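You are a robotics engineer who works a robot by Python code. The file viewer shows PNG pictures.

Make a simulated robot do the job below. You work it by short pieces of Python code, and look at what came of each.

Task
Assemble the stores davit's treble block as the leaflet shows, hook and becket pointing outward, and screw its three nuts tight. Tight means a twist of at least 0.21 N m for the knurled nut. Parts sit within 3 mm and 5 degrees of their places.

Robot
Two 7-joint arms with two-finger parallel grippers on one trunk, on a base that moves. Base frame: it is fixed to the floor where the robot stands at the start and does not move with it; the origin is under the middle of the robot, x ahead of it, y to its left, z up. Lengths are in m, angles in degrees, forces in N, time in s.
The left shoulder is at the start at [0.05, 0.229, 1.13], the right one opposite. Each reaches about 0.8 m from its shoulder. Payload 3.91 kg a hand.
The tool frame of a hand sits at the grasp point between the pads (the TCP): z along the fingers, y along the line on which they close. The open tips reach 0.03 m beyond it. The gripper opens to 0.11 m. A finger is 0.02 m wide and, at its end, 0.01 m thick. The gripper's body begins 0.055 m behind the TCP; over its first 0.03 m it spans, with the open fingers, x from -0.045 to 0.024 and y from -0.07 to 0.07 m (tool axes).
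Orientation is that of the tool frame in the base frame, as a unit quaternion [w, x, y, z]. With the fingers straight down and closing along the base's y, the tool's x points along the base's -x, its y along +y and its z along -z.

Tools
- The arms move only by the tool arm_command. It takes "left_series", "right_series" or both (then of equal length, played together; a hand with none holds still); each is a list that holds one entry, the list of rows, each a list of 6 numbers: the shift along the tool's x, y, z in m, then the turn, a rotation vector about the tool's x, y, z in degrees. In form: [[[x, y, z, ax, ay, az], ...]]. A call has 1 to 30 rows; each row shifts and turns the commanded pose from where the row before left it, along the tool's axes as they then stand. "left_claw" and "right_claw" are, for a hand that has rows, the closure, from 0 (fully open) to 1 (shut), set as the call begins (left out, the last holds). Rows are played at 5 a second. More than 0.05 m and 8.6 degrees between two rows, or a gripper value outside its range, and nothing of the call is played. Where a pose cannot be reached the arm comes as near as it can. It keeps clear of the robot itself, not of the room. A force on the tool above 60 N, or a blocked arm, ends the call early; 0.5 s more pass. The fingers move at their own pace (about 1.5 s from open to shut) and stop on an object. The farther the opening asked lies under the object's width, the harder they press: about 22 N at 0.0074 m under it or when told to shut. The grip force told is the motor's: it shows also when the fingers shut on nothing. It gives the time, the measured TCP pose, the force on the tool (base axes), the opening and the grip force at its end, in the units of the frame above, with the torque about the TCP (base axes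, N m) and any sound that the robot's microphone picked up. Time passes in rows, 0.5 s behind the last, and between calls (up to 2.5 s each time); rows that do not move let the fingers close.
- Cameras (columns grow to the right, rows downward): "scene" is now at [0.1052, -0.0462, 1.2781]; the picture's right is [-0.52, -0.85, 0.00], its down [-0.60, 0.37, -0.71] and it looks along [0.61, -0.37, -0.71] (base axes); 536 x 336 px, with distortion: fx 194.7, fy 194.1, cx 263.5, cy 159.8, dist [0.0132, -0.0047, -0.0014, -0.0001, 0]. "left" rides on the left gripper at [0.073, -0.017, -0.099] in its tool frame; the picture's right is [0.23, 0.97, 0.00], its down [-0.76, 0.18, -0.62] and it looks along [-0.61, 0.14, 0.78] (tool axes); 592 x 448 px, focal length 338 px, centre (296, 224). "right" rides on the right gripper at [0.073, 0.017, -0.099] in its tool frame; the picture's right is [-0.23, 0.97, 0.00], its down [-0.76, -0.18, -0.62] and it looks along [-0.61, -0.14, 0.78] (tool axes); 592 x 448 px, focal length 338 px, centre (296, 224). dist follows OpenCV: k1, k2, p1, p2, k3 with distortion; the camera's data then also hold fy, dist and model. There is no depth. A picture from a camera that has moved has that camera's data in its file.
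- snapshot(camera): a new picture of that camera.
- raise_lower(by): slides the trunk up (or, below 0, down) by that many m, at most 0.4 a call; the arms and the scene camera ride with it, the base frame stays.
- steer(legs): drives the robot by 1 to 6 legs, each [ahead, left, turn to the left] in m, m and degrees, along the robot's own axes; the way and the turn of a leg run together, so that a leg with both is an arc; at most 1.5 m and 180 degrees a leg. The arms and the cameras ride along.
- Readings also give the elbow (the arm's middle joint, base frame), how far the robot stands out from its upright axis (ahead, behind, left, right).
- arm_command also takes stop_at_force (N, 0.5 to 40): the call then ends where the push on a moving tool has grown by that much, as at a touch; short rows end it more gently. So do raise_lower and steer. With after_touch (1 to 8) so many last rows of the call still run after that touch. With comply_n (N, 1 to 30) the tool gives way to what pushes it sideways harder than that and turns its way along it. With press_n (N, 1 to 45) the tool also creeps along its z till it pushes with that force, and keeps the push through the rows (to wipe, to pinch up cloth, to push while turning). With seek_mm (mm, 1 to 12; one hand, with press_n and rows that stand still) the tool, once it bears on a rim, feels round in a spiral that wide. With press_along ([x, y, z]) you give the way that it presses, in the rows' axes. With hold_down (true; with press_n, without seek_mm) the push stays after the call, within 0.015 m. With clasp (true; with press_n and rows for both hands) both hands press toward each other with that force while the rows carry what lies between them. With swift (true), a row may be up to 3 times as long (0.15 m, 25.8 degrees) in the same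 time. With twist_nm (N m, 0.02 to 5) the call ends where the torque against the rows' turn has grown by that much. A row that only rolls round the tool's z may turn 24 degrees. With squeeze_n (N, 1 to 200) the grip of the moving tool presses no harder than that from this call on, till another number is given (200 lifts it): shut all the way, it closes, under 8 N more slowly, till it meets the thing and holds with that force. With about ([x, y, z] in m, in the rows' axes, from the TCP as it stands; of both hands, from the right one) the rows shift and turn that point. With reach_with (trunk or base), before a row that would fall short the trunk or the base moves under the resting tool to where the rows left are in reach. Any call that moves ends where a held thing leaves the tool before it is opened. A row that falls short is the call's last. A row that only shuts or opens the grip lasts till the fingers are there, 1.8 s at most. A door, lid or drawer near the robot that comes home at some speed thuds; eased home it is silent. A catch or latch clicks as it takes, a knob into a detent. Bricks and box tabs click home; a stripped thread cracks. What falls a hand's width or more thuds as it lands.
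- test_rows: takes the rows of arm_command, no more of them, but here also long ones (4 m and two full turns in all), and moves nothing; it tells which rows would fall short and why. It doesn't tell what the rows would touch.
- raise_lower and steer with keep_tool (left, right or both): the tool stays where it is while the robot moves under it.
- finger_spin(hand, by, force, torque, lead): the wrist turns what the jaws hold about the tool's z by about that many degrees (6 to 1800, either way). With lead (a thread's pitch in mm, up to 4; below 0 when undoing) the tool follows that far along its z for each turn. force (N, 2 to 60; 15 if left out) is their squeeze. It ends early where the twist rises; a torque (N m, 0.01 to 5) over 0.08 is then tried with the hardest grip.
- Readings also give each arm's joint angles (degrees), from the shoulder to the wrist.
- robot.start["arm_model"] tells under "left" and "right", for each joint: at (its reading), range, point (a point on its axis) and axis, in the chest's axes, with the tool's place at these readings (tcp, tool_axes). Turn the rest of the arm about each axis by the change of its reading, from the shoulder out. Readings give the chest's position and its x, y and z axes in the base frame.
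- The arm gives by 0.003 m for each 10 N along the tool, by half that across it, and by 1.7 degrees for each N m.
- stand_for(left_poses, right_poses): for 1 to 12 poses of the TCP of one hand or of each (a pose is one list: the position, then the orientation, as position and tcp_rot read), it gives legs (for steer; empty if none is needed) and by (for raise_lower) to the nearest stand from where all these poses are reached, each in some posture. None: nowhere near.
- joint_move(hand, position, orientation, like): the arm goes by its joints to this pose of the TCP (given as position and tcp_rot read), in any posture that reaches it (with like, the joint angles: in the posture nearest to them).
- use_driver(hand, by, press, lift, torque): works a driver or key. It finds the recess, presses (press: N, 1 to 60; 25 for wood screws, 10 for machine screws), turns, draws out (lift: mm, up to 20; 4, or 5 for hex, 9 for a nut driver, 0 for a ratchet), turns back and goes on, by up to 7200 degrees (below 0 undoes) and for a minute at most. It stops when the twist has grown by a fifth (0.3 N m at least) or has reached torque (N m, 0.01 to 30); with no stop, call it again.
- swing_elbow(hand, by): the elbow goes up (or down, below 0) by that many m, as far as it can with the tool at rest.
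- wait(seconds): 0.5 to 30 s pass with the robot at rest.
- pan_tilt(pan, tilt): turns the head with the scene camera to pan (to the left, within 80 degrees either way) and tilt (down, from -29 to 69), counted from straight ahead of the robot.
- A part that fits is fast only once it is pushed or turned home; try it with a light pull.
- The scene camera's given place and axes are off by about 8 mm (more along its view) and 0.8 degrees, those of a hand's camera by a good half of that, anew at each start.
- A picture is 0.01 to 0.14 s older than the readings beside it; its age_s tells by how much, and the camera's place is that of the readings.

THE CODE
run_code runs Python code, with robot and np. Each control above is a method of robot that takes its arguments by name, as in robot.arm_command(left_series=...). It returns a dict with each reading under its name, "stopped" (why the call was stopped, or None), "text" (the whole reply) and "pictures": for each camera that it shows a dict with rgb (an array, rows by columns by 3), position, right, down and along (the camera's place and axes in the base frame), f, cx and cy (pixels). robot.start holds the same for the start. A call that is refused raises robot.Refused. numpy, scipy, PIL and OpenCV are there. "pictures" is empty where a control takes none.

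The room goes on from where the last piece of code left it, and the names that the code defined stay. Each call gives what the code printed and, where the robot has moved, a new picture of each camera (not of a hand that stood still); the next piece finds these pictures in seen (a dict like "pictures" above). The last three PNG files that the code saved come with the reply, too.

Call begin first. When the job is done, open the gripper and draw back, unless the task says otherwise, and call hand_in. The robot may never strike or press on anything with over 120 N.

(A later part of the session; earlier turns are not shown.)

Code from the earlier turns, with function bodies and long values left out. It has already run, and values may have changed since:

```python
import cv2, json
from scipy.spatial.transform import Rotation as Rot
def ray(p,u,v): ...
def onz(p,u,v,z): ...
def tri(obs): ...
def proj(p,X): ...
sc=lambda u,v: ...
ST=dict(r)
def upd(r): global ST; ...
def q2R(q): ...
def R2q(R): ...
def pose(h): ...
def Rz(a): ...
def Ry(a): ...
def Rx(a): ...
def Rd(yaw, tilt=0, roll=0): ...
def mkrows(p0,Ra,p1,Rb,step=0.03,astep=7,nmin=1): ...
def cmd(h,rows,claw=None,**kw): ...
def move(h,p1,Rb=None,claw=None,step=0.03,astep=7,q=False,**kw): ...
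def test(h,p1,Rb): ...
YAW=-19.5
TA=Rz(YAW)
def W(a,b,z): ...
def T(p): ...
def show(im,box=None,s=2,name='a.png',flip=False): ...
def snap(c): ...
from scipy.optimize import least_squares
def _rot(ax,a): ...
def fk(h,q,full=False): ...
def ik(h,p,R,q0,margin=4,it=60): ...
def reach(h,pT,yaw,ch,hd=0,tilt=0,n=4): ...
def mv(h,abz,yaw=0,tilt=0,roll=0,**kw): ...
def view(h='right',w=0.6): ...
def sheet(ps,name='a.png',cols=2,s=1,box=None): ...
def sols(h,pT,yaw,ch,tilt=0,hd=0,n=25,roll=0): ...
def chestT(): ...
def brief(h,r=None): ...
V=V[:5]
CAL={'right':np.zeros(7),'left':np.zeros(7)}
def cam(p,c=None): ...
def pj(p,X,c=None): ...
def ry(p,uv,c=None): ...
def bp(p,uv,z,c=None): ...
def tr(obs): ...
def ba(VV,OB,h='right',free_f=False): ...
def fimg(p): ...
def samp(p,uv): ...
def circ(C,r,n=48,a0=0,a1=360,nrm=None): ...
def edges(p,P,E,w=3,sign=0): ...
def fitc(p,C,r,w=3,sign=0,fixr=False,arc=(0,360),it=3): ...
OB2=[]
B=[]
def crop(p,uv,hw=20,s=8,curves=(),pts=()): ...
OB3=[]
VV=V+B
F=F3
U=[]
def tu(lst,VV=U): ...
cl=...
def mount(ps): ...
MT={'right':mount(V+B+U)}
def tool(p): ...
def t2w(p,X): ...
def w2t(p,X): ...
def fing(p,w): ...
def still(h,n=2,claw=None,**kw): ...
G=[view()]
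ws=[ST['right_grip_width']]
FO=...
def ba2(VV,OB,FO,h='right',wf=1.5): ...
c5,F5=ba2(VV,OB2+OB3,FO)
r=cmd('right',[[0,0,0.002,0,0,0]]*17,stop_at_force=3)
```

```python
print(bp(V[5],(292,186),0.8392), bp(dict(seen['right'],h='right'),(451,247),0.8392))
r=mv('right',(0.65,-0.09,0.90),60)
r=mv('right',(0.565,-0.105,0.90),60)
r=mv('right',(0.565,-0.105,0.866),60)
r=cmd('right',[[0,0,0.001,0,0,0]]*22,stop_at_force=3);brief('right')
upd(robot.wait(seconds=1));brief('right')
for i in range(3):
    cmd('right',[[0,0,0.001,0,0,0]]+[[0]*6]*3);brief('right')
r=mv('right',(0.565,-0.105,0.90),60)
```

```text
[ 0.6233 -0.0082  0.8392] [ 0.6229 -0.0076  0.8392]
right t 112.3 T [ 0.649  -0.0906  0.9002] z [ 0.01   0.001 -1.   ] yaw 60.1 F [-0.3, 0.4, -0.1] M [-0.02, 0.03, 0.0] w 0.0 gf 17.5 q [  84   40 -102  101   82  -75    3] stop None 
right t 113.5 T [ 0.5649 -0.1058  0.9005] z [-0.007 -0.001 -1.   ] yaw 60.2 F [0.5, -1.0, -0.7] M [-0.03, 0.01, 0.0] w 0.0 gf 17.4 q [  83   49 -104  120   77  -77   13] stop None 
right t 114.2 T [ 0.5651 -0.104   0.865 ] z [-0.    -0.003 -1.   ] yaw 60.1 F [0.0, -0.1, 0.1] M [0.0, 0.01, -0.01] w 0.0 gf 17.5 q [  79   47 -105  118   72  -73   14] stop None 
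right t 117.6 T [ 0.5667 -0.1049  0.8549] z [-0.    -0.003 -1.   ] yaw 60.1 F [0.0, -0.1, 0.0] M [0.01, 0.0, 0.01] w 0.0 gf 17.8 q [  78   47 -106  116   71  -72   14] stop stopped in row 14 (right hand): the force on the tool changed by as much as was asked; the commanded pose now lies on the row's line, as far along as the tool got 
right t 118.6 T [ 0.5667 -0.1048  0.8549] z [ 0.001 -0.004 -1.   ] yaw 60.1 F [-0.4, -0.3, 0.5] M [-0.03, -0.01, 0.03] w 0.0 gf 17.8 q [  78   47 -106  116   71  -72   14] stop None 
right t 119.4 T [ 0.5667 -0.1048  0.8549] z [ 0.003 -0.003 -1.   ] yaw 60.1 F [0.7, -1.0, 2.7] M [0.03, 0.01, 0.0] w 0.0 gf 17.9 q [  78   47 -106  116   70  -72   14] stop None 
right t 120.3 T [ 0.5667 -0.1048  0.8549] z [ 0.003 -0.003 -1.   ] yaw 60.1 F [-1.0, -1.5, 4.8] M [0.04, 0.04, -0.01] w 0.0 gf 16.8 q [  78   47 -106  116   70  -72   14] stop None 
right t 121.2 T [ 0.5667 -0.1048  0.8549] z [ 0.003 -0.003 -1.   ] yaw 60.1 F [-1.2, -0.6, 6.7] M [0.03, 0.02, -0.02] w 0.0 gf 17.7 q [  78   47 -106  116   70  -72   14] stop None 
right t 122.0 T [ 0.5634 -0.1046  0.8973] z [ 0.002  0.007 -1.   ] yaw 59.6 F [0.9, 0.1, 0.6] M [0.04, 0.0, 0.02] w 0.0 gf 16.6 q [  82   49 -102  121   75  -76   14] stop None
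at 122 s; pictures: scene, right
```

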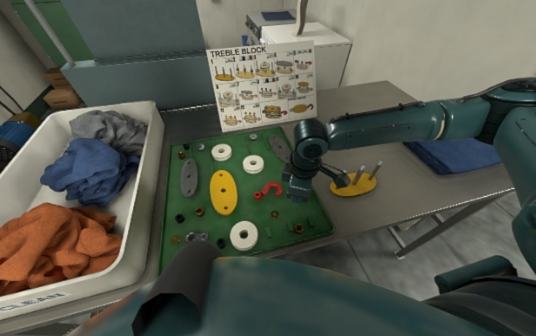

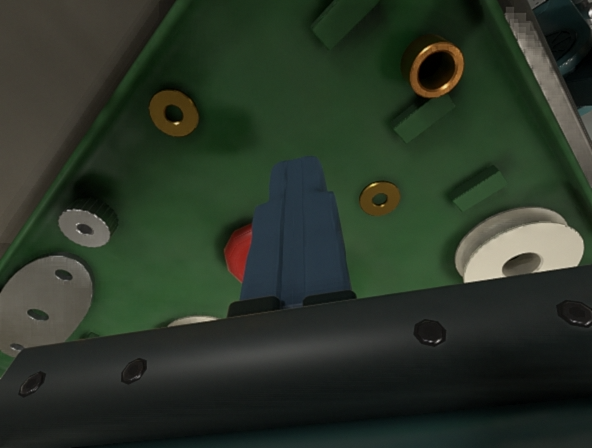

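```python
KF={}
SP,SR=0.0007,np.radians(0.2)
def mpose(h): return np.array(ST[h+'_position'],float),q2R(ST[h+'_tcp_rot'])
def kreset(h):
    p,R=mpose(h);KF[h]=dict(p=p,R=R,P=np.diag([SP**2]*3+[SR**2]*3),lp=p,lR=R)
def skew(v): return np.array([[0,-v[2],v[1]],[v[2],0,-v[0]],[-v[1],v[0],0]])
def kpred(h,rows):
    k=KF[h]
    for r in rows:
        d=k['R']@np.array(r[:3],float);k['p']=k['p']+d;k['R']=k['R']@Rot.from_rotvec(np.radians(r[3:])).as_matrix()
        Fm=np.eye(6);Fm[:3,3:]=-skew(d);s=np.linalg.norm(d)/0.03;a=np.linalg.norm(r[3:])/7
        k['P']=Fm@k['P']@Fm.T+np.diag([(s+a)*0.00005**2]*3+[(s+a)*np.radians(0.008)**2]*3)
def kupd(h):
    k=KF[h];p,R=mpose(h);y=np.r_[p-k['p'],Rot.from_matrix(R@k['R'].T).as_rotvec()];k['inn']=y
    up=np.linalg.norm(p-k['lp'])>0.0006;ur=Rot.from_matrix(R@k['lR'].T).magnitude()>np.radians(0.3)
    if np.linalg.norm(ST[h+'_wrist_force'])>3.5: return
    Rn=np.diag([SP**2 if up else 1]*3+[SR**2 if ur else 1]*3)
    if np.linalg.norm(y[:3])>0.004+3*np.sqrt(np.trace(k['P'][:3,:3])) or np.linalg.norm(y[3:])>np.radians(1.2):
        print('KF reset',h,np.round(y[:3]*1000,1),np.round(np.degrees(y[3:]),1));kreset(h);return
    K=k['P']@np.linalg.inv(k['P']+Rn);x=K@y
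    k['p']=k['p']+x[:3];k['R']=Rot.from_rotvec(x[3:]).as_matrix()@k['R'];k['P']=(np.eye(6)-K)@k['P']
    if up:k['lp']=p
    if ur:k['lR']=R
def pose(h): return KF[h]['p'].copy(),KF[h]['R'].copy()
def cmd(h,rows,claw=None,**kw):
    a={h+'_series':[[[float(x) for x in r] for r in rows]]}
    if claw is not None:a[h+'_claw']=float(claw)
    r=upd(robot.arm_command(**a,**kw));k=KF[h];p0=k['p'].copy()
    if any(x in kw for x in('comply_n','seek_mm','about','reach_with','twist_nm')) or 'out of reach' in r['text']:
        kreset(h)
    elif r['stopped'] or 'press_n' in kw:
        R0_=k['R'].copy();kpred(h,rows)
        if Rot.from_matrix(k['R']@R0_.T).magnitude()>0.005: kreset(h)
        else:
            d=k['p']-p0 if 'press_n' not in kw else k['R'][:,2];d/=np.linalg.norm(d)
            k['p']=k['p']+d*(d@(mpose(h)[0]-k['p']));k['P'][:3,:3]+=np.outer(d,d)*0.001**2
            if 'press_n' in kw: k['p']=k['p']+d*kw['press_n']*0.0004
    else:
        kpred(h,rows);kupd(h)
    return r
def view(h='right',w=0.5):
    if w: upd(robot.wait(seconds=w))
    p=snap(h);p['h']=h;p['q']=ST[h+'_joint angles'];p['raw']=(p['position'].copy(),p['right'],p['down'],p['along'])
    tp,tR=pose(h);p['tp'],p['tR']=tp,tR
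    if h in MT:
        t,Rm=MT[h];p['position']=tp+tR@t;p['Rc']=tR@Rm
    return p
def rawv(p):
    q={k:v for k,v in p.items() if k not in('Rc',)};q['position']=p['raw'][0];return q
kreset('right');kreset('left')
still('right',2,0.0)
K1=[]
for abz,yaw in (((0.56,-0.07,0.93),60),((0.55,-0.06,0.92),40),((0.54,-0.04,0.91),0),((0.56,-0.02,0.91),-40),((0.545,-0.044,0.92),0),((0.56,-0.06,0.90),60),((0.56,-0.06,0.91),90),((0.57,-0.06,0.93),130),((0.56,-0.06,0.92),90)):
    mv('right',abz,yaw,q=True);inn=KF['right']['inn'];p=view();K1.append(p)
    o=[fitc(x,F['w2'],.0117,4) for x in (p,rawv(p))]
    print(yaw,'inn',np.round(T(inn[:3])*1000,1),np.round(np.degrees(inn[3:]),2),'kf',o[0][0][:2],round(o[0][1]*1000,2),round(o[0][2],2),'raw',o[1][0][:2])
```

```text
60 inn [ 1.2 -1.9 -2.2] [-0.15  0.07 -0.  ] kf [ 0.5558 -0.0427] 11.56 0.89 raw [ 0.5553 -0.0434]
40 inn [ 0.9  1.4 -1.5] [-0.15  0.21  0.01] kf [ 0.5562 -0.0431] 11.91 0.72 raw [ 0.5563 -0.043 ]
0 inn [-0.3 -1.2  0.2] [-0.09  0.13 -0.08] kf [ 0.5567 -0.0427] 12.06 0.97 raw [ 0.5573 -0.0435]
-40 inn [ 0.7 -0.6  1.2] [-0.1   0.06  0.17] kf [ 0.5564 -0.0434] 11.86 0.92 raw [ 0.5565 -0.0433]
0 inn [-0.  -0.4  0.4] [ 0.09 -0.13  0.27] kf [ 0.557 -0.044] 12.07 0.92 raw [ 0.5552 -0.0442]
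60 inn [ 0.7 -0.2  0.5] [0.18 0.19 0.36] kf [ 0.5571 -0.0432] 11.8 0.89 raw [ 0.557  -0.0423]
90 inn [ 0.4 -0.2 -0.1] [ 0.13 -0.19  0.12] kf [ 0.556  -0.0427] 11.6 0.97 raw [ 0.5575 -0.0434]
130 inn [ 0.5 -0.8  0.1] [ 0.19 -0.13  0.28] kf [ 0.5557 -0.0421] 11.76 0.97 raw [ 0.5563 -0.0436]
90 inn [ 0.2  0.2 -0.4] [-0.16  0.03 -0.04] kf [ 0.5561 -0.0423] 11.6 0.94 raw [ 0.5565 -0.0443]
at 141 s; pictures: scene, right
```

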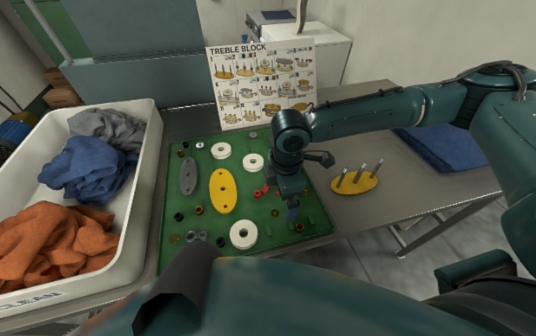

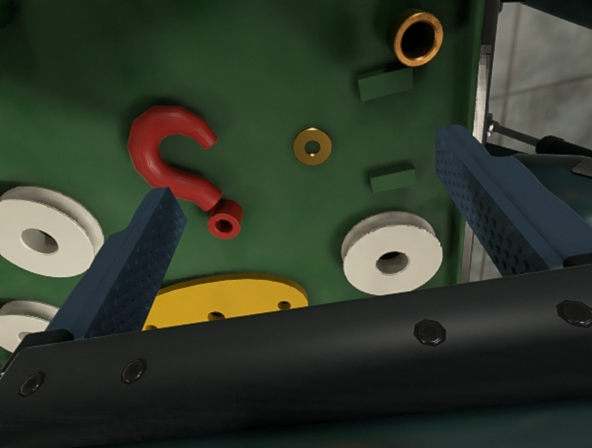

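```python
def ell(x,n=120):
    # x: cx,cy,cz,ang(rad),A,B, tiltx, tilty
    t=np.linspace(0,2*np.pi,n,endpoint=False);R=Rot.from_rotvec([x[6],x[7],0]).as_matrix()@Rz(np.degrees(x[3]))
    P=np.stack([x[4]*np.cos(t),x[5]*np.sin(t),0*t],-1);E=np.stack([np.cos(t)/x[4],np.sin(t)/x[5],0*t],-1);E/=np.linalg.norm(E,axis=1,keepdims=True)
    return x[:3]+P@R.T,E@R.T,R
def fitell(ps,x0,free,w=4,far=True,sign=0,it=4,q=False):
    x=np.array(x0,float);free=list(free)
    for k in range(it):
        D=[]
        for p in ps:
            P,E,_=ell(x);Q,ok,g=edges(p,P,E,w if k<2 else 2,sign);o=cam(p)[0]
            if far: ok&=((P-o)*E).sum(1)>0.005
            ok&=~occl(p,Q);D.append(ry(p,Q[ok]))
        def res(y):
            xx=x.copy();xx[free]=y;R=ell(xx,4)[2];out=[]
            for o,d in D:
                o2=(o-xx[:3])@R;d2=d@R;X=o2+d2*(-o2[2]/d2[:,2:]);rr=np.hypot(X[:,0]/xx[4],X[:,1]/xx[5]);gr=np.hypot(X[:,0]/xx[4]**2,X[:,1]/xx[5]**2)/rr
                out.append((rr-1)/gr*1000)
            return np.concatenate(out)
        s=least_squares(res,x[free],loss='cauchy',f_scale=0.5,x_scale=1e-3);x[free]=s.x
    if not q:print('ell',x[:3],'ang %.2f'%np.degrees(x[3]),'A,B',x[4:6],'tilt',np.degrees(x[6:]),'n',len(s.fun),'med %.2f'%np.median(np.abs(s.fun)))
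    return x
def occl(p,Q):
    c=samp(p,Q);body=Q[:,1]>(347-Q[:,0]*0.142-3) if p['h']=='right' else Q[:,1]>(250+Q[:,0]*0.142-3)
    if 'fm' not in p:
        I=fimg(p);m=(I[...,2]>I[...,0]*1.25+4)&(I[...,2]>I[...,1]*1.03);p['fm']=cv2.dilate(m.astype(np.uint8),np.ones((7,7)))
    u=np.clip(np.round(Q[:,0]).astype(int),0,591);v=np.clip(np.round(Q[:,1]).astype(int),0,447)
    return body|(p['fm'][v,u]>0)
ang=np.arctan2(*(F['L']-F['R'])[1::-1]);print(np.degrees(ang))
xb=fitell(B,[*F['C'][:2],0.827,ang,0.078,0.04,0,0],range(6),w=8)
xs=fitell([V[9],V[10],V[11],U[0],U[1],K1[-1]],[*F['sh1'],0,0.035,0.035,0,0],[0,1,2,4,5],w=6)
xy=fitell([V[4],V[5],V[7],V[8],V[9],V[10],U[0],U[1],U[2]],[*F['yC'],0,xb[4],xb[5],0,0],range(8),w=6)
sheet([crop(B[1],pj(B[1],xb[:3]),110,3,[ell(xb)[0]]),crop(B[2],pj(B[2],xb[:3]),110,3,[ell(xb)[0]]),crop(U[2],pj(U[2],xy[:3]),110,3,[ell(xy)[0]]),crop(K1[-1],pj(K1[-1],xs[:3]),55,6,[ell(xs)[0]])])
```

```text
93.48626136858199
ell [ 0.5956 -0.3139  0.8259] ang 93.41 A,B [0.0797 0.0396] tilt [0. 0.] n 408 med 0.46
ell [0.5173 0.0507 0.8396] ang 0.00 A,B [0.0349 0.0347] tilt [0. 0.] n 397 med 0.30
ell [0.6661 0.0877 0.8342] ang 0.99 A,B [0.0805 0.0397] tilt [ 5.7136 -2.0648] n 506 med 0.44
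at 141 s; pictures: a.png
```

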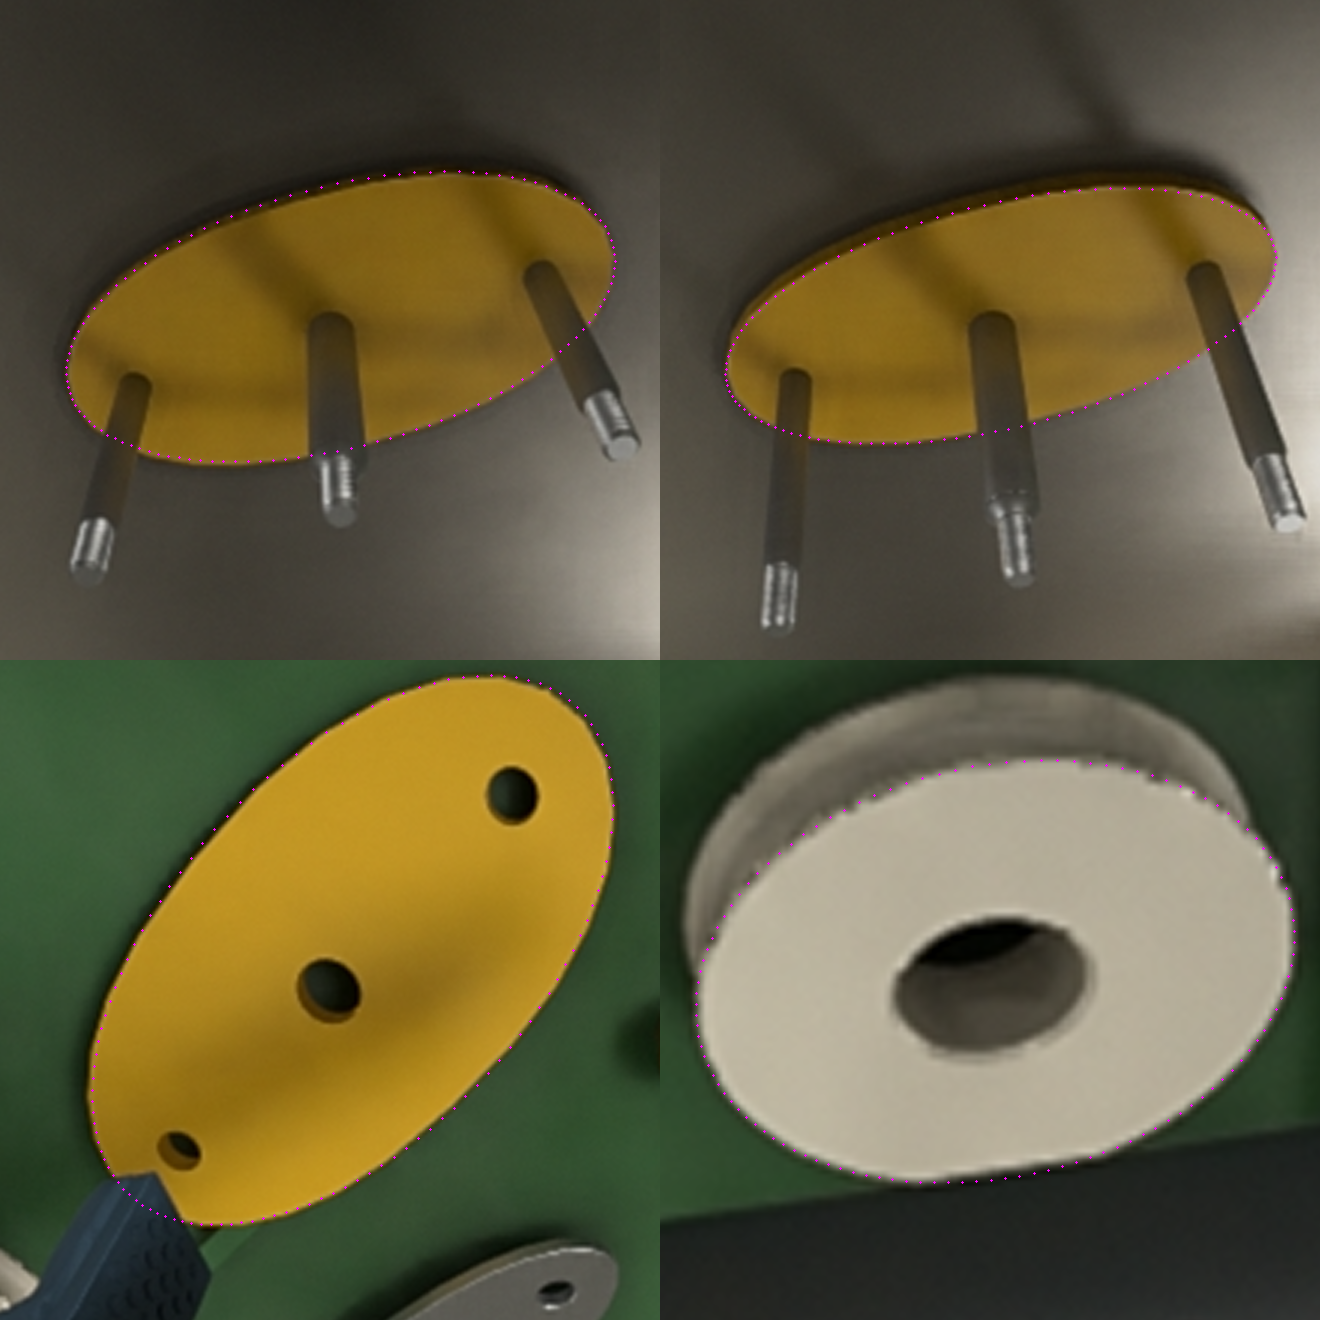

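```python
def clawfor(w): return 1-w/0.11
def ring(C,r,n=40): return circ(C,r,n)[0]
def cyl(C,r,ri,h): return [ring(C,r),ring(C,ri),ring(np.array(C)-[0,0,h],r)]
def gam(im,g=0.55): return (255*(im/255.)**g).astype(np.uint8)
mv('right',(0.52,0.09,0.92),90,claw=clawfor(0.044),q=True)
pa=view()
mv('right',(F['sp2'][0],F['sp2'][1],0.885),90)
pb=view()
C=np.r_[F['sp2'][:2],0.840]
for p in (pa,pb): print(fitc(p,C,.0055,3),fitc(p,C,.0105,3,arc=(0,180)))
sheet([gam(crop(p,pj(p,C),40,9,cyl(C,.0105,.0055,.016))) for p in (pa,pb)])
```

```text
right t 144.4 T [0.5112 0.1099 0.8848] z [ 0. -0. -1.] yaw 90.0 F [-0.3, -0.3, -0.1] M [0.02, -0.01, 0.0] w 0.0438 gf 0.1 q [  79    8 -102  107   75  -81   12] stop None 
(array([0.5116, 0.1112, 0.84  ]), np.float64(0.005683334764122952), 0.90625) (array([0.5116, 0.1113, 0.84  ]), np.float64(0.0105000071324217), 1.0)
(array([0.5109, 0.1114, 0.84  ]), np.float64(0.00576560913036613), 0.953125) (array([0.5114, 0.1115, 0.84  ]), np.float64(0.010408039941123057), 1.0)
at 145 s; pictures: scene, right, a.png
```

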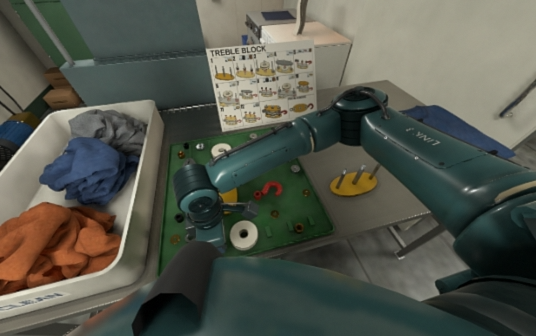

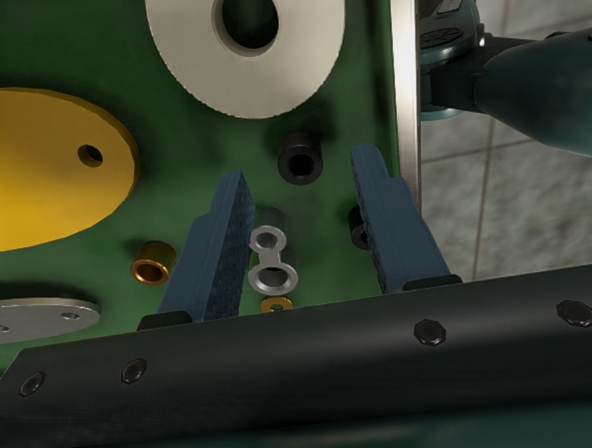

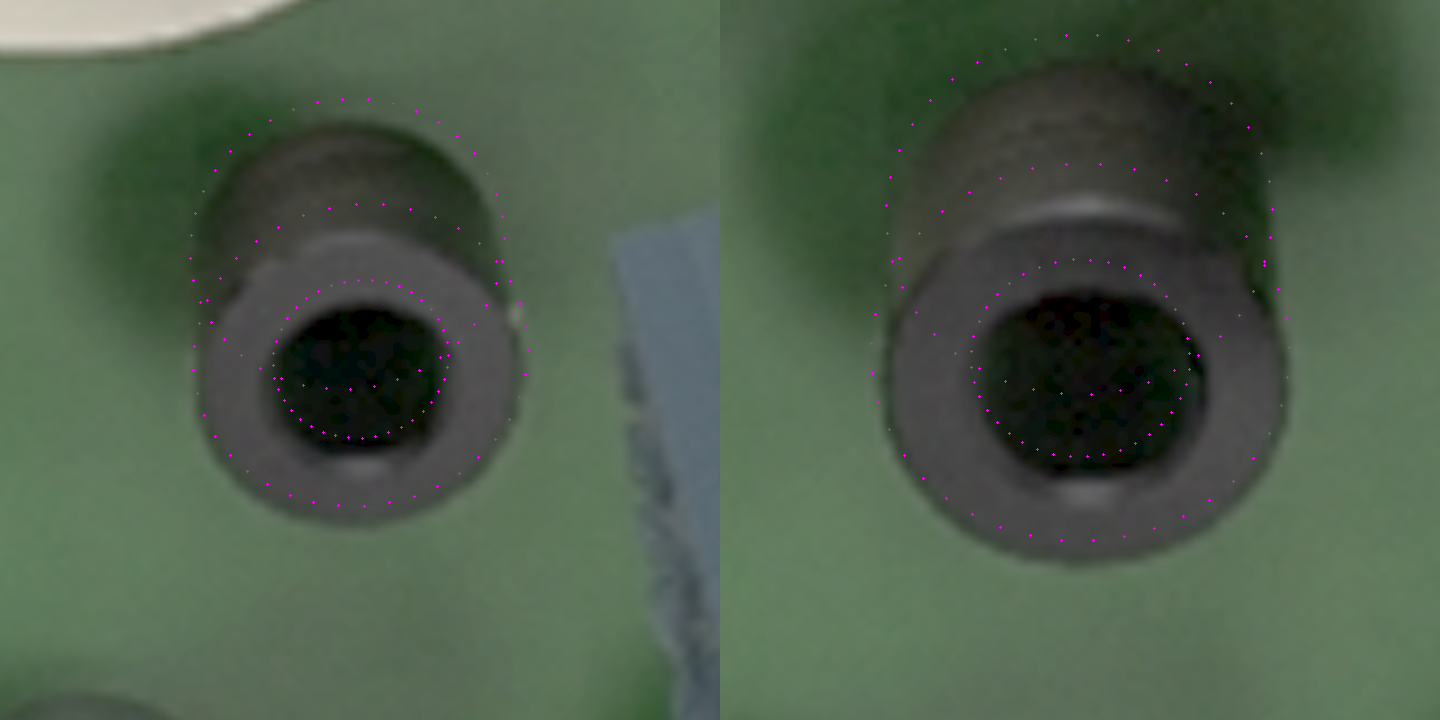

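```python
def mfit(ps,C,r,**kw):
    C=np.array(C,float)
    for k in range(2):
        obs=[]
        for p in ps:
            o=fitc(p,C,r,**kw)
            if o and o[2]>0.4: obs.append((p,pj(p,o[0])));r2=o[1]
        C,e=tr(obs)
    return C,e,r2
mv('right',(0.511,0.111,0.90),90,q=True)
mv('right',(0.505,0.111,0.90),0,q=True);pc=view()
mv('right',(0.505,0.118,0.90),-55,q=True);pd=view()
print(mfit([pa,pb,pc,pd],[0.5113,0.1108,0.839],.0056))
mv('right',(0.511,0.111,0.90),90)
```

```text
(array([0.5109, 0.1105, 0.8412]), array([0.6, 0.3, 0.5, 0.2]), np.float64(0.005554090653768251))
right t 155.9 T [0.5108 0.1108 0.8999] z [ 0. -0. -1.] yaw 90.0 F [-0.3, 0.0, 0.4] M [0.02, -0.02, 0.0] w 0.0438 gf 0.1 q [  81    8 -101  109   77  -82   12] stop None
at 156 s; pictures: scene, right
```

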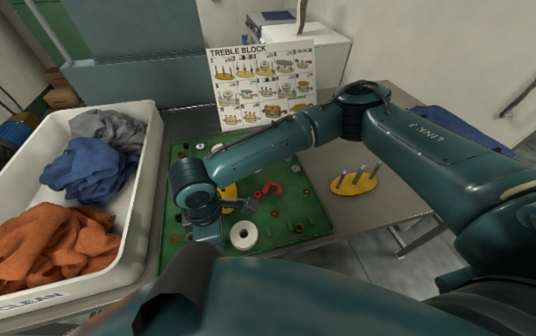

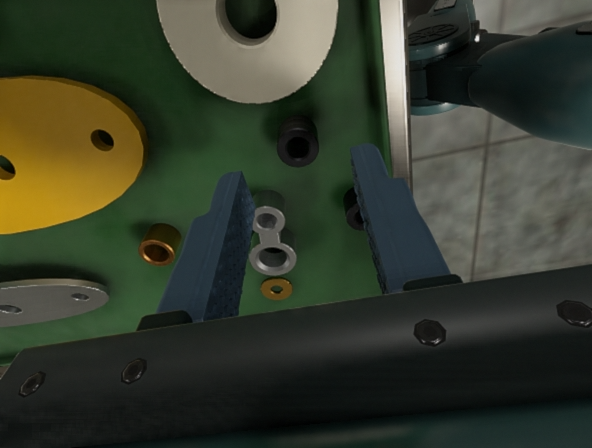

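```python
FLOOR=0.8245
def zmove(h,z,step=0.01,**kw):
    p,R=pose(h);p=p.copy();p[2]=z;return move(h,p,R,step=step,**kw)
mv('right',(0.511,0.1108,0.8615),90,step=0.008,stop_at_force=5)
p0=view(w=0)
still('right',3,1.0,squeeze_n=20);brief('right')
p1=view(w=0)
zmove('right',0.92)
p2=view()
def heldc(p,zt,r,x0=(0,0),**kw):
    o=fitc(p,t2w(p,[x0[0],x0[1],zt]),r,**kw)
    return (w2t(p,o[0]),o[1],o[2]) if o else None
for p in (p0,p1,p2): print(heldc(p,0.021,.0056))
sheet([gam(crop(p,pj(p,t2w(p,[0,0,.025])),45,6,cyl(t2w(p,[0,0,.021]),.0102,.0055,.016))) for p in (p0,p1,p2)],cols=3)
```

```text
right t 157.9 T [0.5108 0.1106 0.8613] z [-0. -0. -1.] yaw 90.0 F [0.3, -0.5, -0.7] M [-0.01, 0.01, 0.0] w 0.0438 gf 0.1 q [  77    8 -104  106   73  -79   11] stop None 
right t 159.1 T [0.5108 0.1106 0.8613] z [-0. -0. -1.] yaw 90.0 F [-0.6, 0.1, -0.6] M [-0.01, -0.01, -0.01] w 0.0187 gf 22.3 q [  77    8 -104  106   73  -79   11] stop None 
right t 160.7 T [0.5108 0.1109 0.92  ] z [-0. -0. -1.] yaw 90.0 F [0.1, -0.2, -1.1] M [-0.01, 0.0, -0.03] w 0.0187 gf 22.1 q [ 82   8 -98 110  79 -84  12] stop None 
(array([-0.0002, -0.0003,  0.021 ]), np.float64(0.005685869012023555), 0.703125)
(array([ 0.0001, -0.0001,  0.021 ]), np.float64(0.005524090030307117), 0.421875)
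(array([ 0.0001, -0.0001,  0.021 ]), np.float64(0.0055149380927960205), 0.75)
at 161 s; pictures: scene, right, a.png
```

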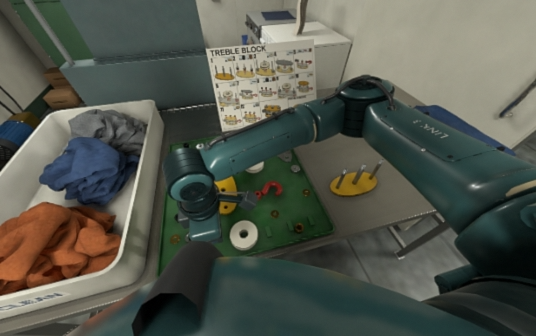

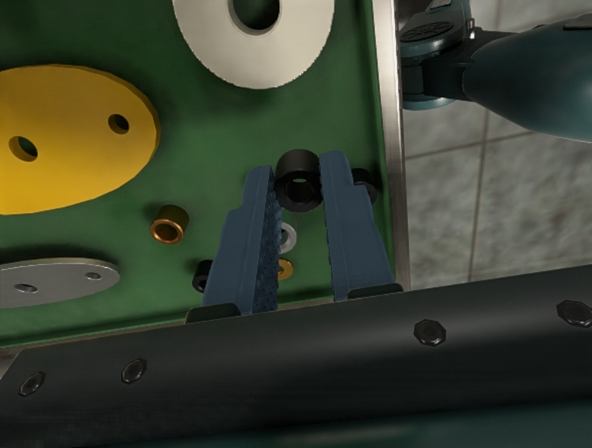

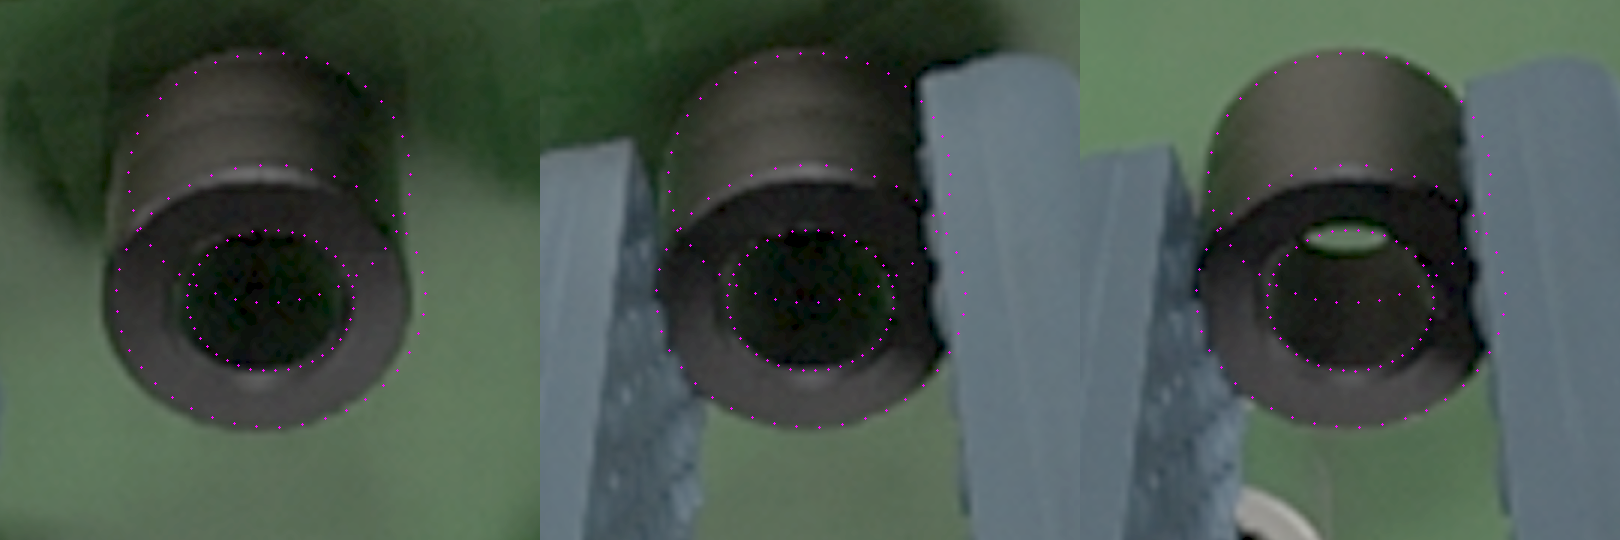

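```python
BK=dict(c=np.array([0.5957,-0.3139]),ang=93.45);ZT=0.916;SPC=0.0597
def post(k,z=None):
    s={'L':1,'C':0,'R':-1}[k];a=np.radians(BK['ang']);return np.r_[BK['c']+s*SPC*np.array([np.cos(a),np.sin(a)]),ZT if z is None else z]
def basex(z=0.826,A=0.0797,Bb=0.0396): return np.array([*BK['c'],z,np.radians(BK['ang']),A,Bb,0,0])
def tipview(p,hw=22,s=10): return [crop(p,pj(p,post(k)-[0,0,.006]),hw,s,[ring(post(k),.0034,24),ring(post(k,ZT-.018),.004,24)],[post(k)]) for k in 'LCR']
zmove('right',0.99,step=0.03,q=True)
mv('right',(*(post('L')[:2]+[0,-0.025]),0.99),BK['ang'],q=True);h1=view()
mv('right',(*post('L')[:2],0.99),BK['ang']);h2=view()
for p in (h1,h2): fitell([p],basex(),[0,1,3],w=4)
print(post('L'),post('C'))
sheet(tipview(h1)+tipview(h2),cols=3)
```

```text
right t 166.6 T [ 0.5918 -0.2545  0.9898] z [ 0.  0. -1.] yaw 93.4 F [0.3, 0.0, -0.8] M [0.0, 0.01, 0.0] w 0.0187 gf 21.7 q [ 88  73 -89 116  89 -89 -49] stop None 
ell [ 0.5957 -0.3131  0.826 ] ang 92.96 A,B [0.0797 0.0396] tilt [0. 0.] n 65 med 0.33
ell [ 0.5952 -0.3133  0.826 ] ang 92.77 A,B [0.0797 0.0396] tilt [0. 0.] n 52 med 0.29
[ 0.5921 -0.2543  0.916 ] [ 0.5957 -0.3139  0.916 ]
at 167 s; pictures: scene, right, a.png
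```

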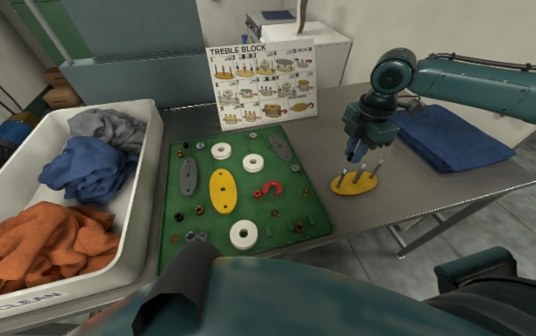

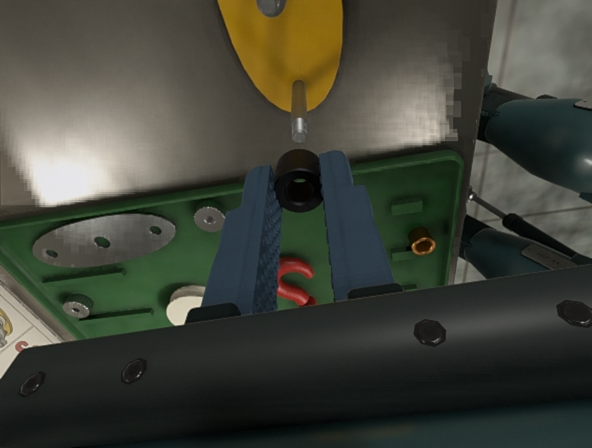

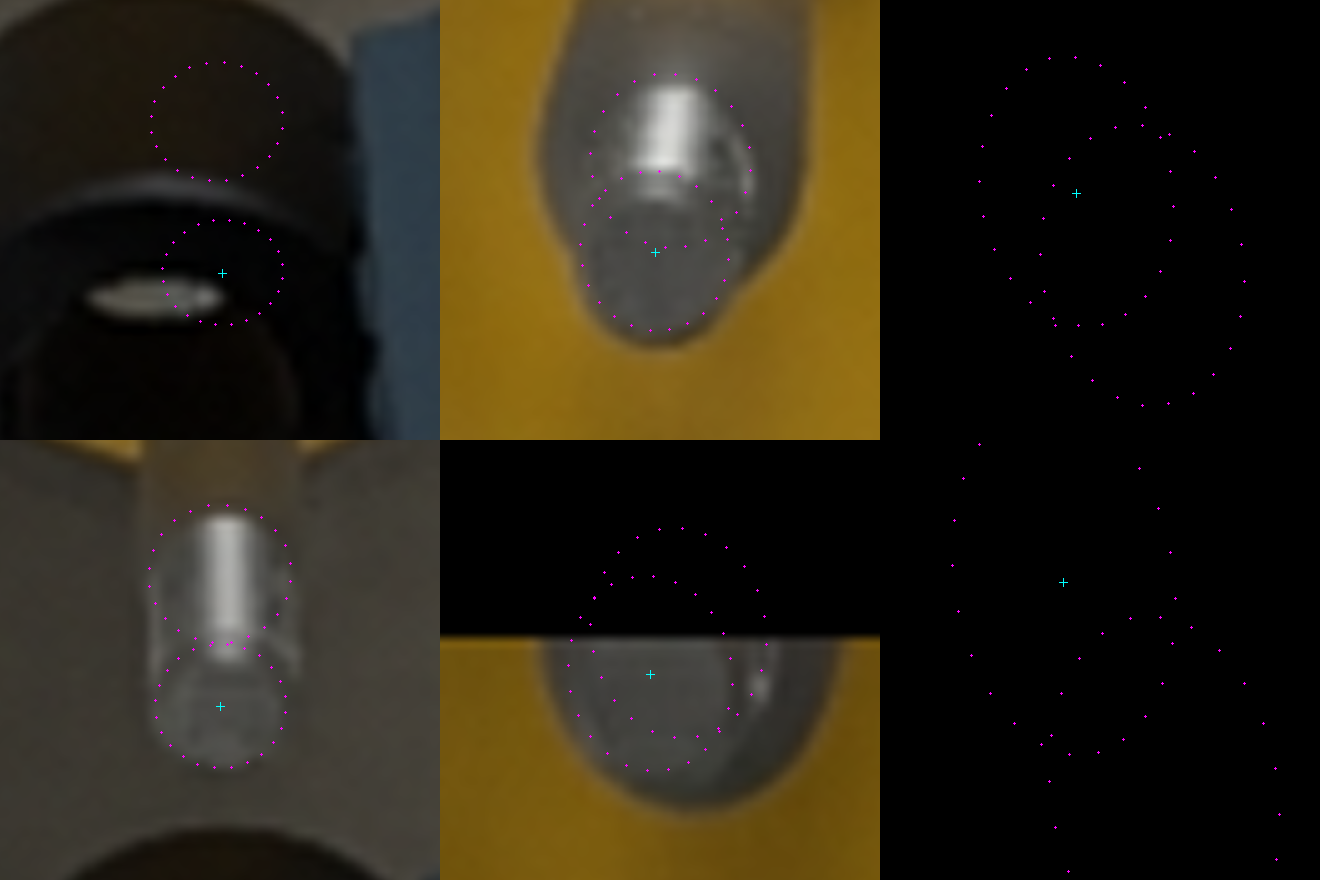

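```python
def down(h,z,f=4,step=0.002,q=False,**kw):
    p,R=pose(h);n=int(np.ceil((p[2]-z)/step-1e-6));d=R.T@np.array([0,0,(z-p[2])/n]);rows=[list(d)+[0,0,0]]*n
    for i in range(0,n,30):
        r=cmd(h,rows[i:i+30],stop_at_force=f,**kw)
        if r['stopped']:break
    if not q:brief(h)
    return r
zmove('right',0.958,q=True)
r=down('right',0.925)
if not r['stopped']: r=down('right',0.868,step=0.004)
if not r['stopped']: r=down('right',0.860,f=3,step=0.001)
```

```text
right t 171.9 T [ 0.5918 -0.2545  0.9251] z [ 0.  0. -1.] yaw 93.4 F [0.3, -0.2, -0.9] M [0.01, 0.0, 0.01] w 0.0187 gf 22.2 q [ 80  71 -93 115  82 -81 -49] stop None 
right t 175.4 T [ 0.5919 -0.2544  0.8682] z [ 0. -0. -1.] yaw 93.4 F [-1.9, 1.3, 0.7] M [0.02, 0.03, -0.01] w 0.0187 gf 22.0 q [ 77  69 -99 111  78 -72 -49] stop None 
right t 177.6 T [ 0.5919 -0.2544  0.8651] z [ 0. -0. -1.] yaw 93.4 F [-0.1, 0.9, 0.3] M [0.01, 0.02, -0.02] w 0.0187 gf 22.1 q [ 76  69 -99 111  77 -72 -49] stop stopped in row 9 (right hand): the force on the tool changed by as much as was asked; the commanded pose now lies on the row's line, as far along as the tool got
at 178 s; pictures: scene, right
```

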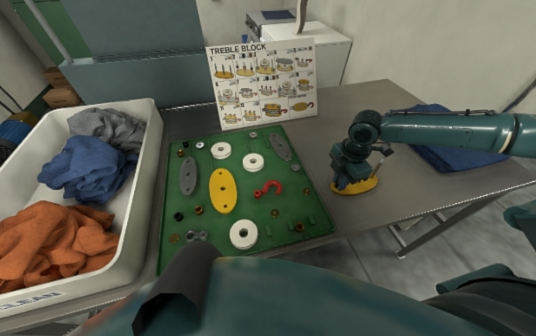

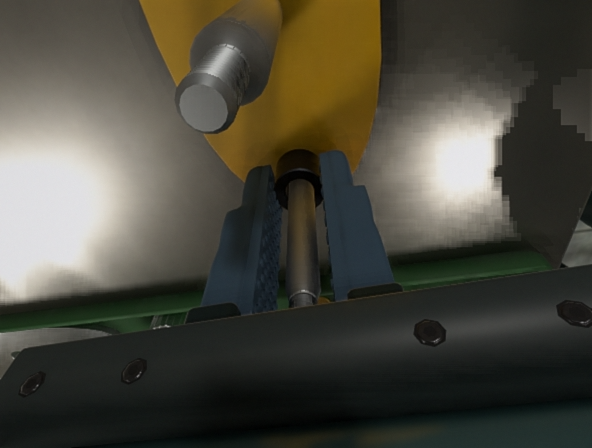

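```python
pa=view(w=0)
still('right',2,clawfor(0.034));pb=view(w=0);brief('right')
zmove('right',0.985,step=0.015)
pc=view()
C=post('L',0.8425)
sheet([gam(crop(p,pj(p,C),45,6,cyl(C,.0102,.0055,.016))) for p in (pa,pb,pc)],cols=3)
fitell([pc],basex(),[0,1,3],w=4)
print(ST['text'][-300:])
```

```text
right t 178.4 T [ 0.592  -0.2544  0.8651] z [ 0. -0. -1.] yaw 93.4 F [0.4, -0.8, -0.3] M [0.0, -0.01, 0.01] w 0.0338 gf 0.1 q [ 76  69 -99 111  77 -72 -49] stop None 
right t 180.4 T [ 0.5919 -0.2543  0.985 ] z [ 0. -0. -1.] yaw 93.4 F [-0.5, 0.7, 0.1] M [-0.04, -0.02, 0.03] w 0.0338 gf 0.0 q [ 87  72 -89 116  88 -89 -49] stop None 
ell [ 0.595  -0.3139  0.826 ] ang 92.41 A,B [0.0797 0.0396] tilt [0. 0.] n 51 med 0.29
15, -0.5434, 1.1815]
trunk travel left (down, up): [-0.406, 0.097]
robot x, y, heading: [0.2098, -0.0013, -19.3]
stands out: [0.45, 0.295, 0.564, 0.581]
chest position: [0.2111, 0.0001, 1.1857]
chest axes: [[0.9434, -0.3316, 0.0], [0.3316, 0.9434, 0.0], [0.0, 0.0, 1.0]]
head pan, tilt: [-15.0, 48.1]
at 181 s; pictures: scene, right, a.png
```

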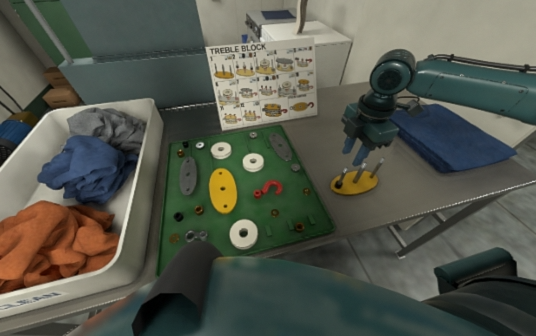

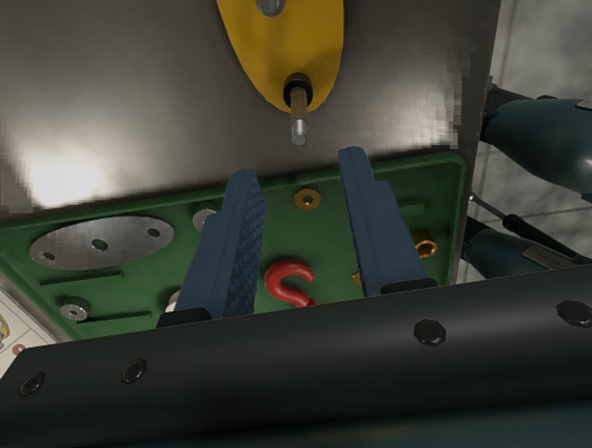

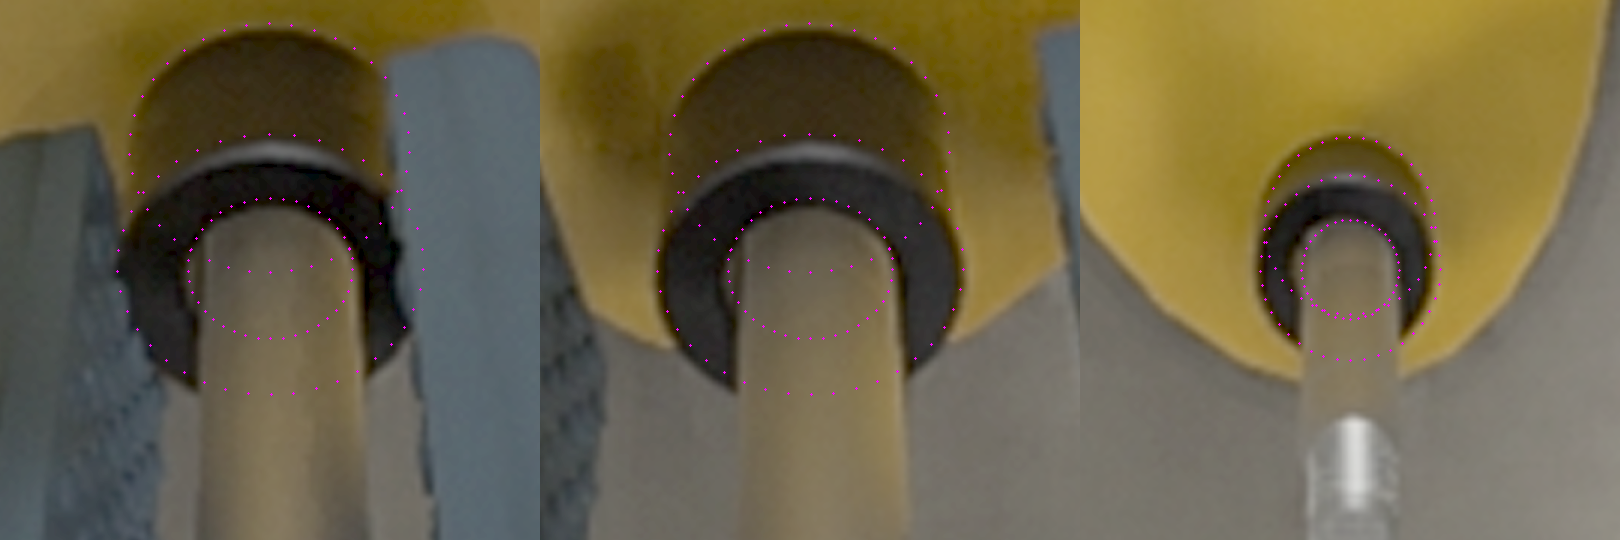

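```python
def goto(h,ab,z,yaw,tilt=0,safe=0.99,claw=None,q=True):
    p,R=pose(h)
    if p[2]<safe-0.002: zmove(h,safe,step=0.025,q=True)
    y0=(np.degrees(np.arctan2(-pose(h)[1][0,1],pose(h)[1][1,1]))-YAW+180)%360-180
    if abs(yaw-y0)>170: mv(h,(*((T(p)[:2]+np.array(ab))/2),max(safe,z)),(yaw+y0)/2,q=True)
    r=mv(h,(ab[0],ab[1],max(z,safe)),yaw,tilt,claw=claw,q=True,step=0.04,astep=8)
    if z<safe and not r['stopped'] and 'out of reach' not in r['text']: r=mv(h,(ab[0],ab[1],z),yaw,tilt,q=True,step=0.02)
    if not q or r['stopped'] or 'out of reach' in r['text']:brief(h)
    return r
pl=view('left',0);ps=snap('scene')
sheet([cv2.resize(ps['rgb'][80:304,0:296],(592,448),interpolation=cv2.INTER_CUBIC),pl['rgb']],s=1.5)
goto('right',(0.484,0.15),0.93,20,claw=clawfor(0.04),q=False);pa=view()
mv('right',(0.484,0.160,0.89),0);pb=view()
C=np.array([0.484,0.160,0.8405])
for p in (pa,pb): print(fitc(p,C,.0056,4))
sheet([gam(crop(p,pj(p,C),40,6,cyl(C,.0102,.0055,.016))) for p in (pa,pb)],name='b.png')
```

```text
right t 185.2 T [0.4837 0.1502 0.9302] z [-0.  0. -1.] yaw 20.0 F [0.4, -0.3, 0.0] M [0.01, -0.03, -0.03] w 0.0397 gf 0.0 q [ 82   0 -97 107  80 -86  88] stop None 
right t 186.9 T [0.484  0.1598 0.8903] z [-0.001  0.    -1.   ] yaw 0.0 F [0.4, 0.0, 1.0] M [0.02, -0.02, 0.0] w 0.0397 gf 0.1 q [  77   -1 -100  103   75  -84  106] stop None 
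(array([0.4824, 0.1591, 0.8405]), np.float64(0.00569070823338329), 0.921875)
(array([0.4825, 0.1593, 0.8405]), np.float64(0.005566566133907739), 0.6875)
at 187 s; pictures: scene, right, a.png, b.png
```

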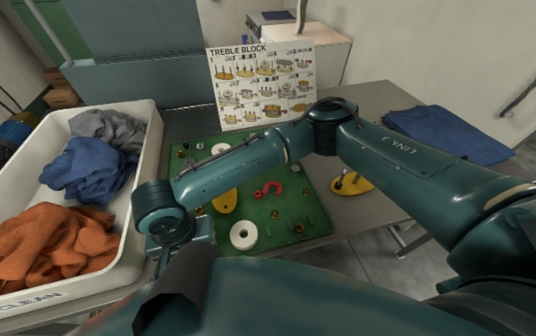

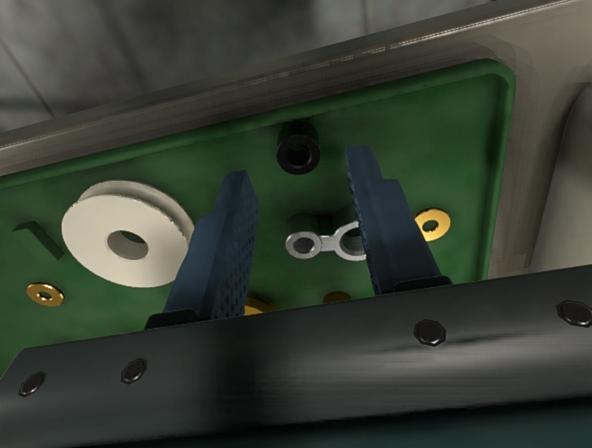

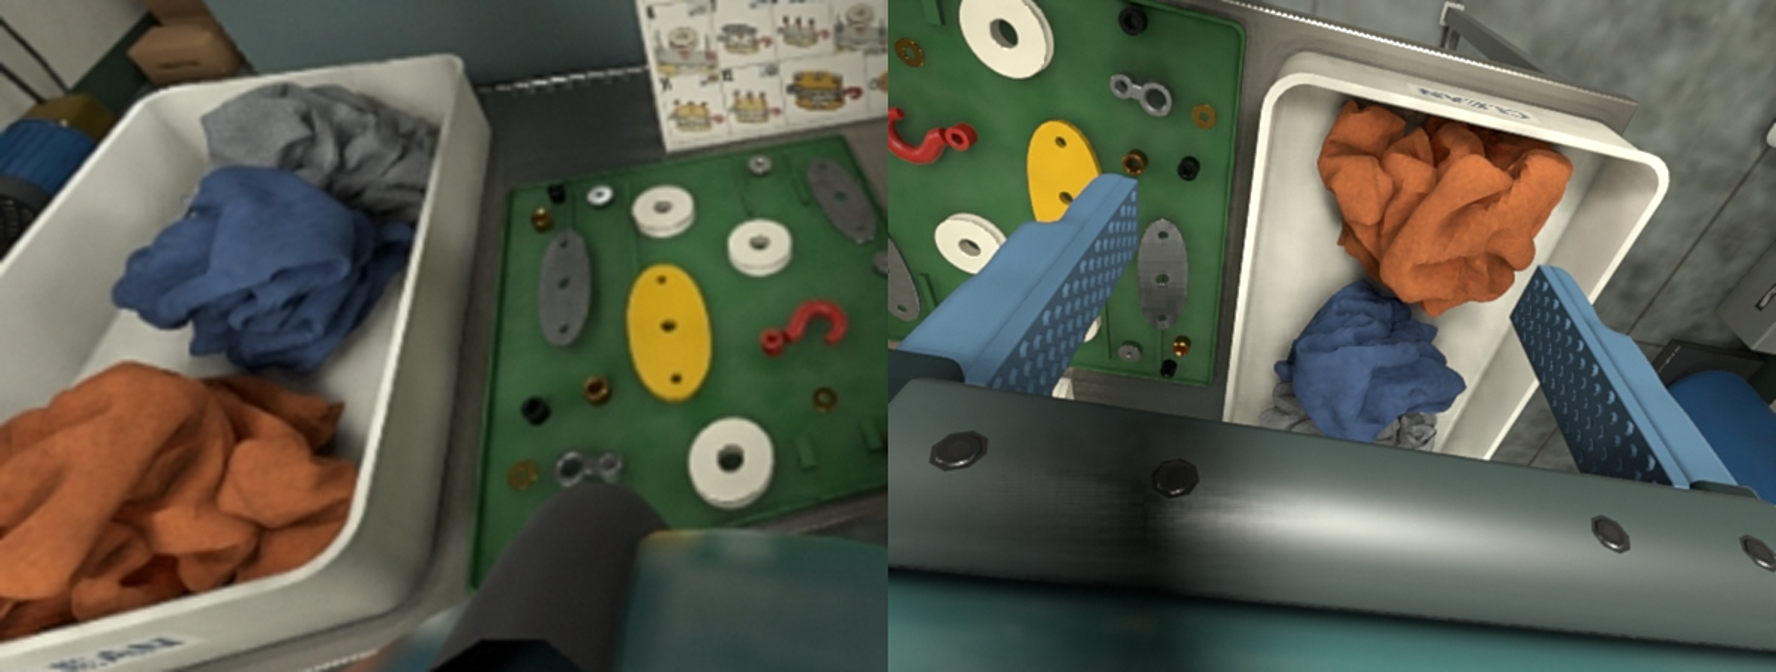

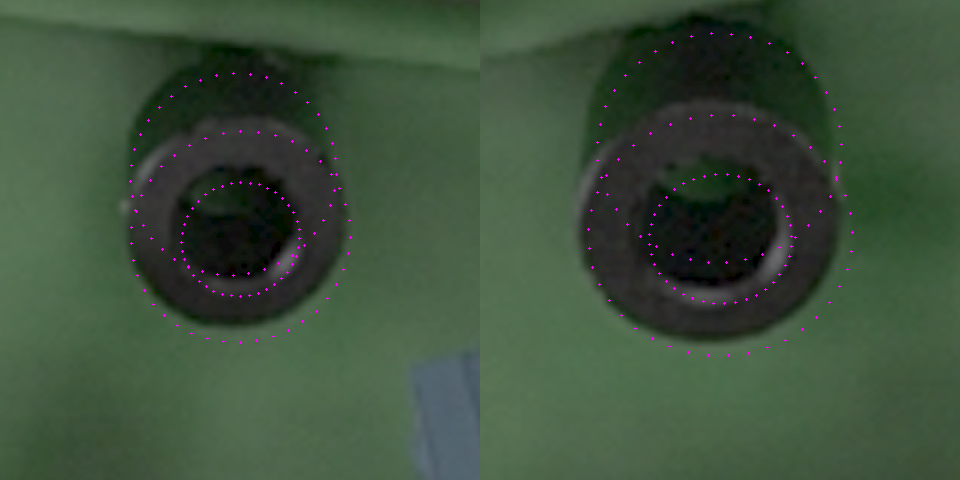

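```python
for z in (0.95,0.98,1.0,1.02):
    print(z,[np.round(T(onz(ps,u,v,z))[:2],3) for u,v in((145.7,146.7),(128.3,220))],[np.round(T(onz(pl,u,v,z))[:2],3) for u,v in((232.7,166.7),(246.7,80))])
def grab(h,ab,z,yaw,sq=20,tilt=0):
    mv(h,(ab[0],ab[1],pose(h)[0][2]),yaw,tilt,q=True)
    r=down(h,z,f=5,step=0.005,q=True)
    if r['stopped']: brief(h);return False
    still(h,3,1.0,squeeze_n=sq);brief(h);return True
ok=grab('right',(0.4825,0.1593),0.8615,0)
if ok:
    zmove('right',0.91,q=True);p2=view();hc=heldc(p2,0.021,.0056);print(hc)
    goto('right',post('R')[:2],0.99,BK['ang']);h2=view();fitell([h2],basex(),[0,1,3],w=4)
    sheet([gam(crop(p2,pj(p2,t2w(p2,[0,0,.025])),44,5,cyl(t2w(p2,hc[0]),.0102,.0055,.016))),tipview(h2)[2]])
```

```text
0.95 [array([0.771, 0.265]), array([0.551, 0.27 ])] [array([0.616, 0.281]), array([0.5  , 0.285])]
0.98 [array([0.735, 0.248]), array([0.532, 0.253])] [array([0.598, 0.284]), array([0.491, 0.287])]
1.0 [array([0.71 , 0.236]), array([0.519, 0.241])] [array([0.586, 0.285]), array([0.485, 0.288])]
1.02 [array([0.686, 0.225]), array([0.506, 0.229])] [array([0.575, 0.287]), array([0.479, 0.29 ])]
right t 190.7 T [0.4831 0.1594 0.8615] z [ 0.001  0.    -1.   ] yaw -0.0 F [0.1, 0.5, -0.2] M [0.02, 0.03, 0.0] w 0.0187 gf 22.3 q [  74   -1 -102  101   72  -82  106] stop None 
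(array([-0.0003,  0.0001,  0.021 ]), np.float64(0.0055137394916174925), 0.34375)
ell [ 0.5952 -0.3142  0.826 ] ang 92.91 A,B [0.0797 0.0396] tilt [0. 0.] n 44 med 0.18
at 198 s; pictures: scene, right, a.png
```

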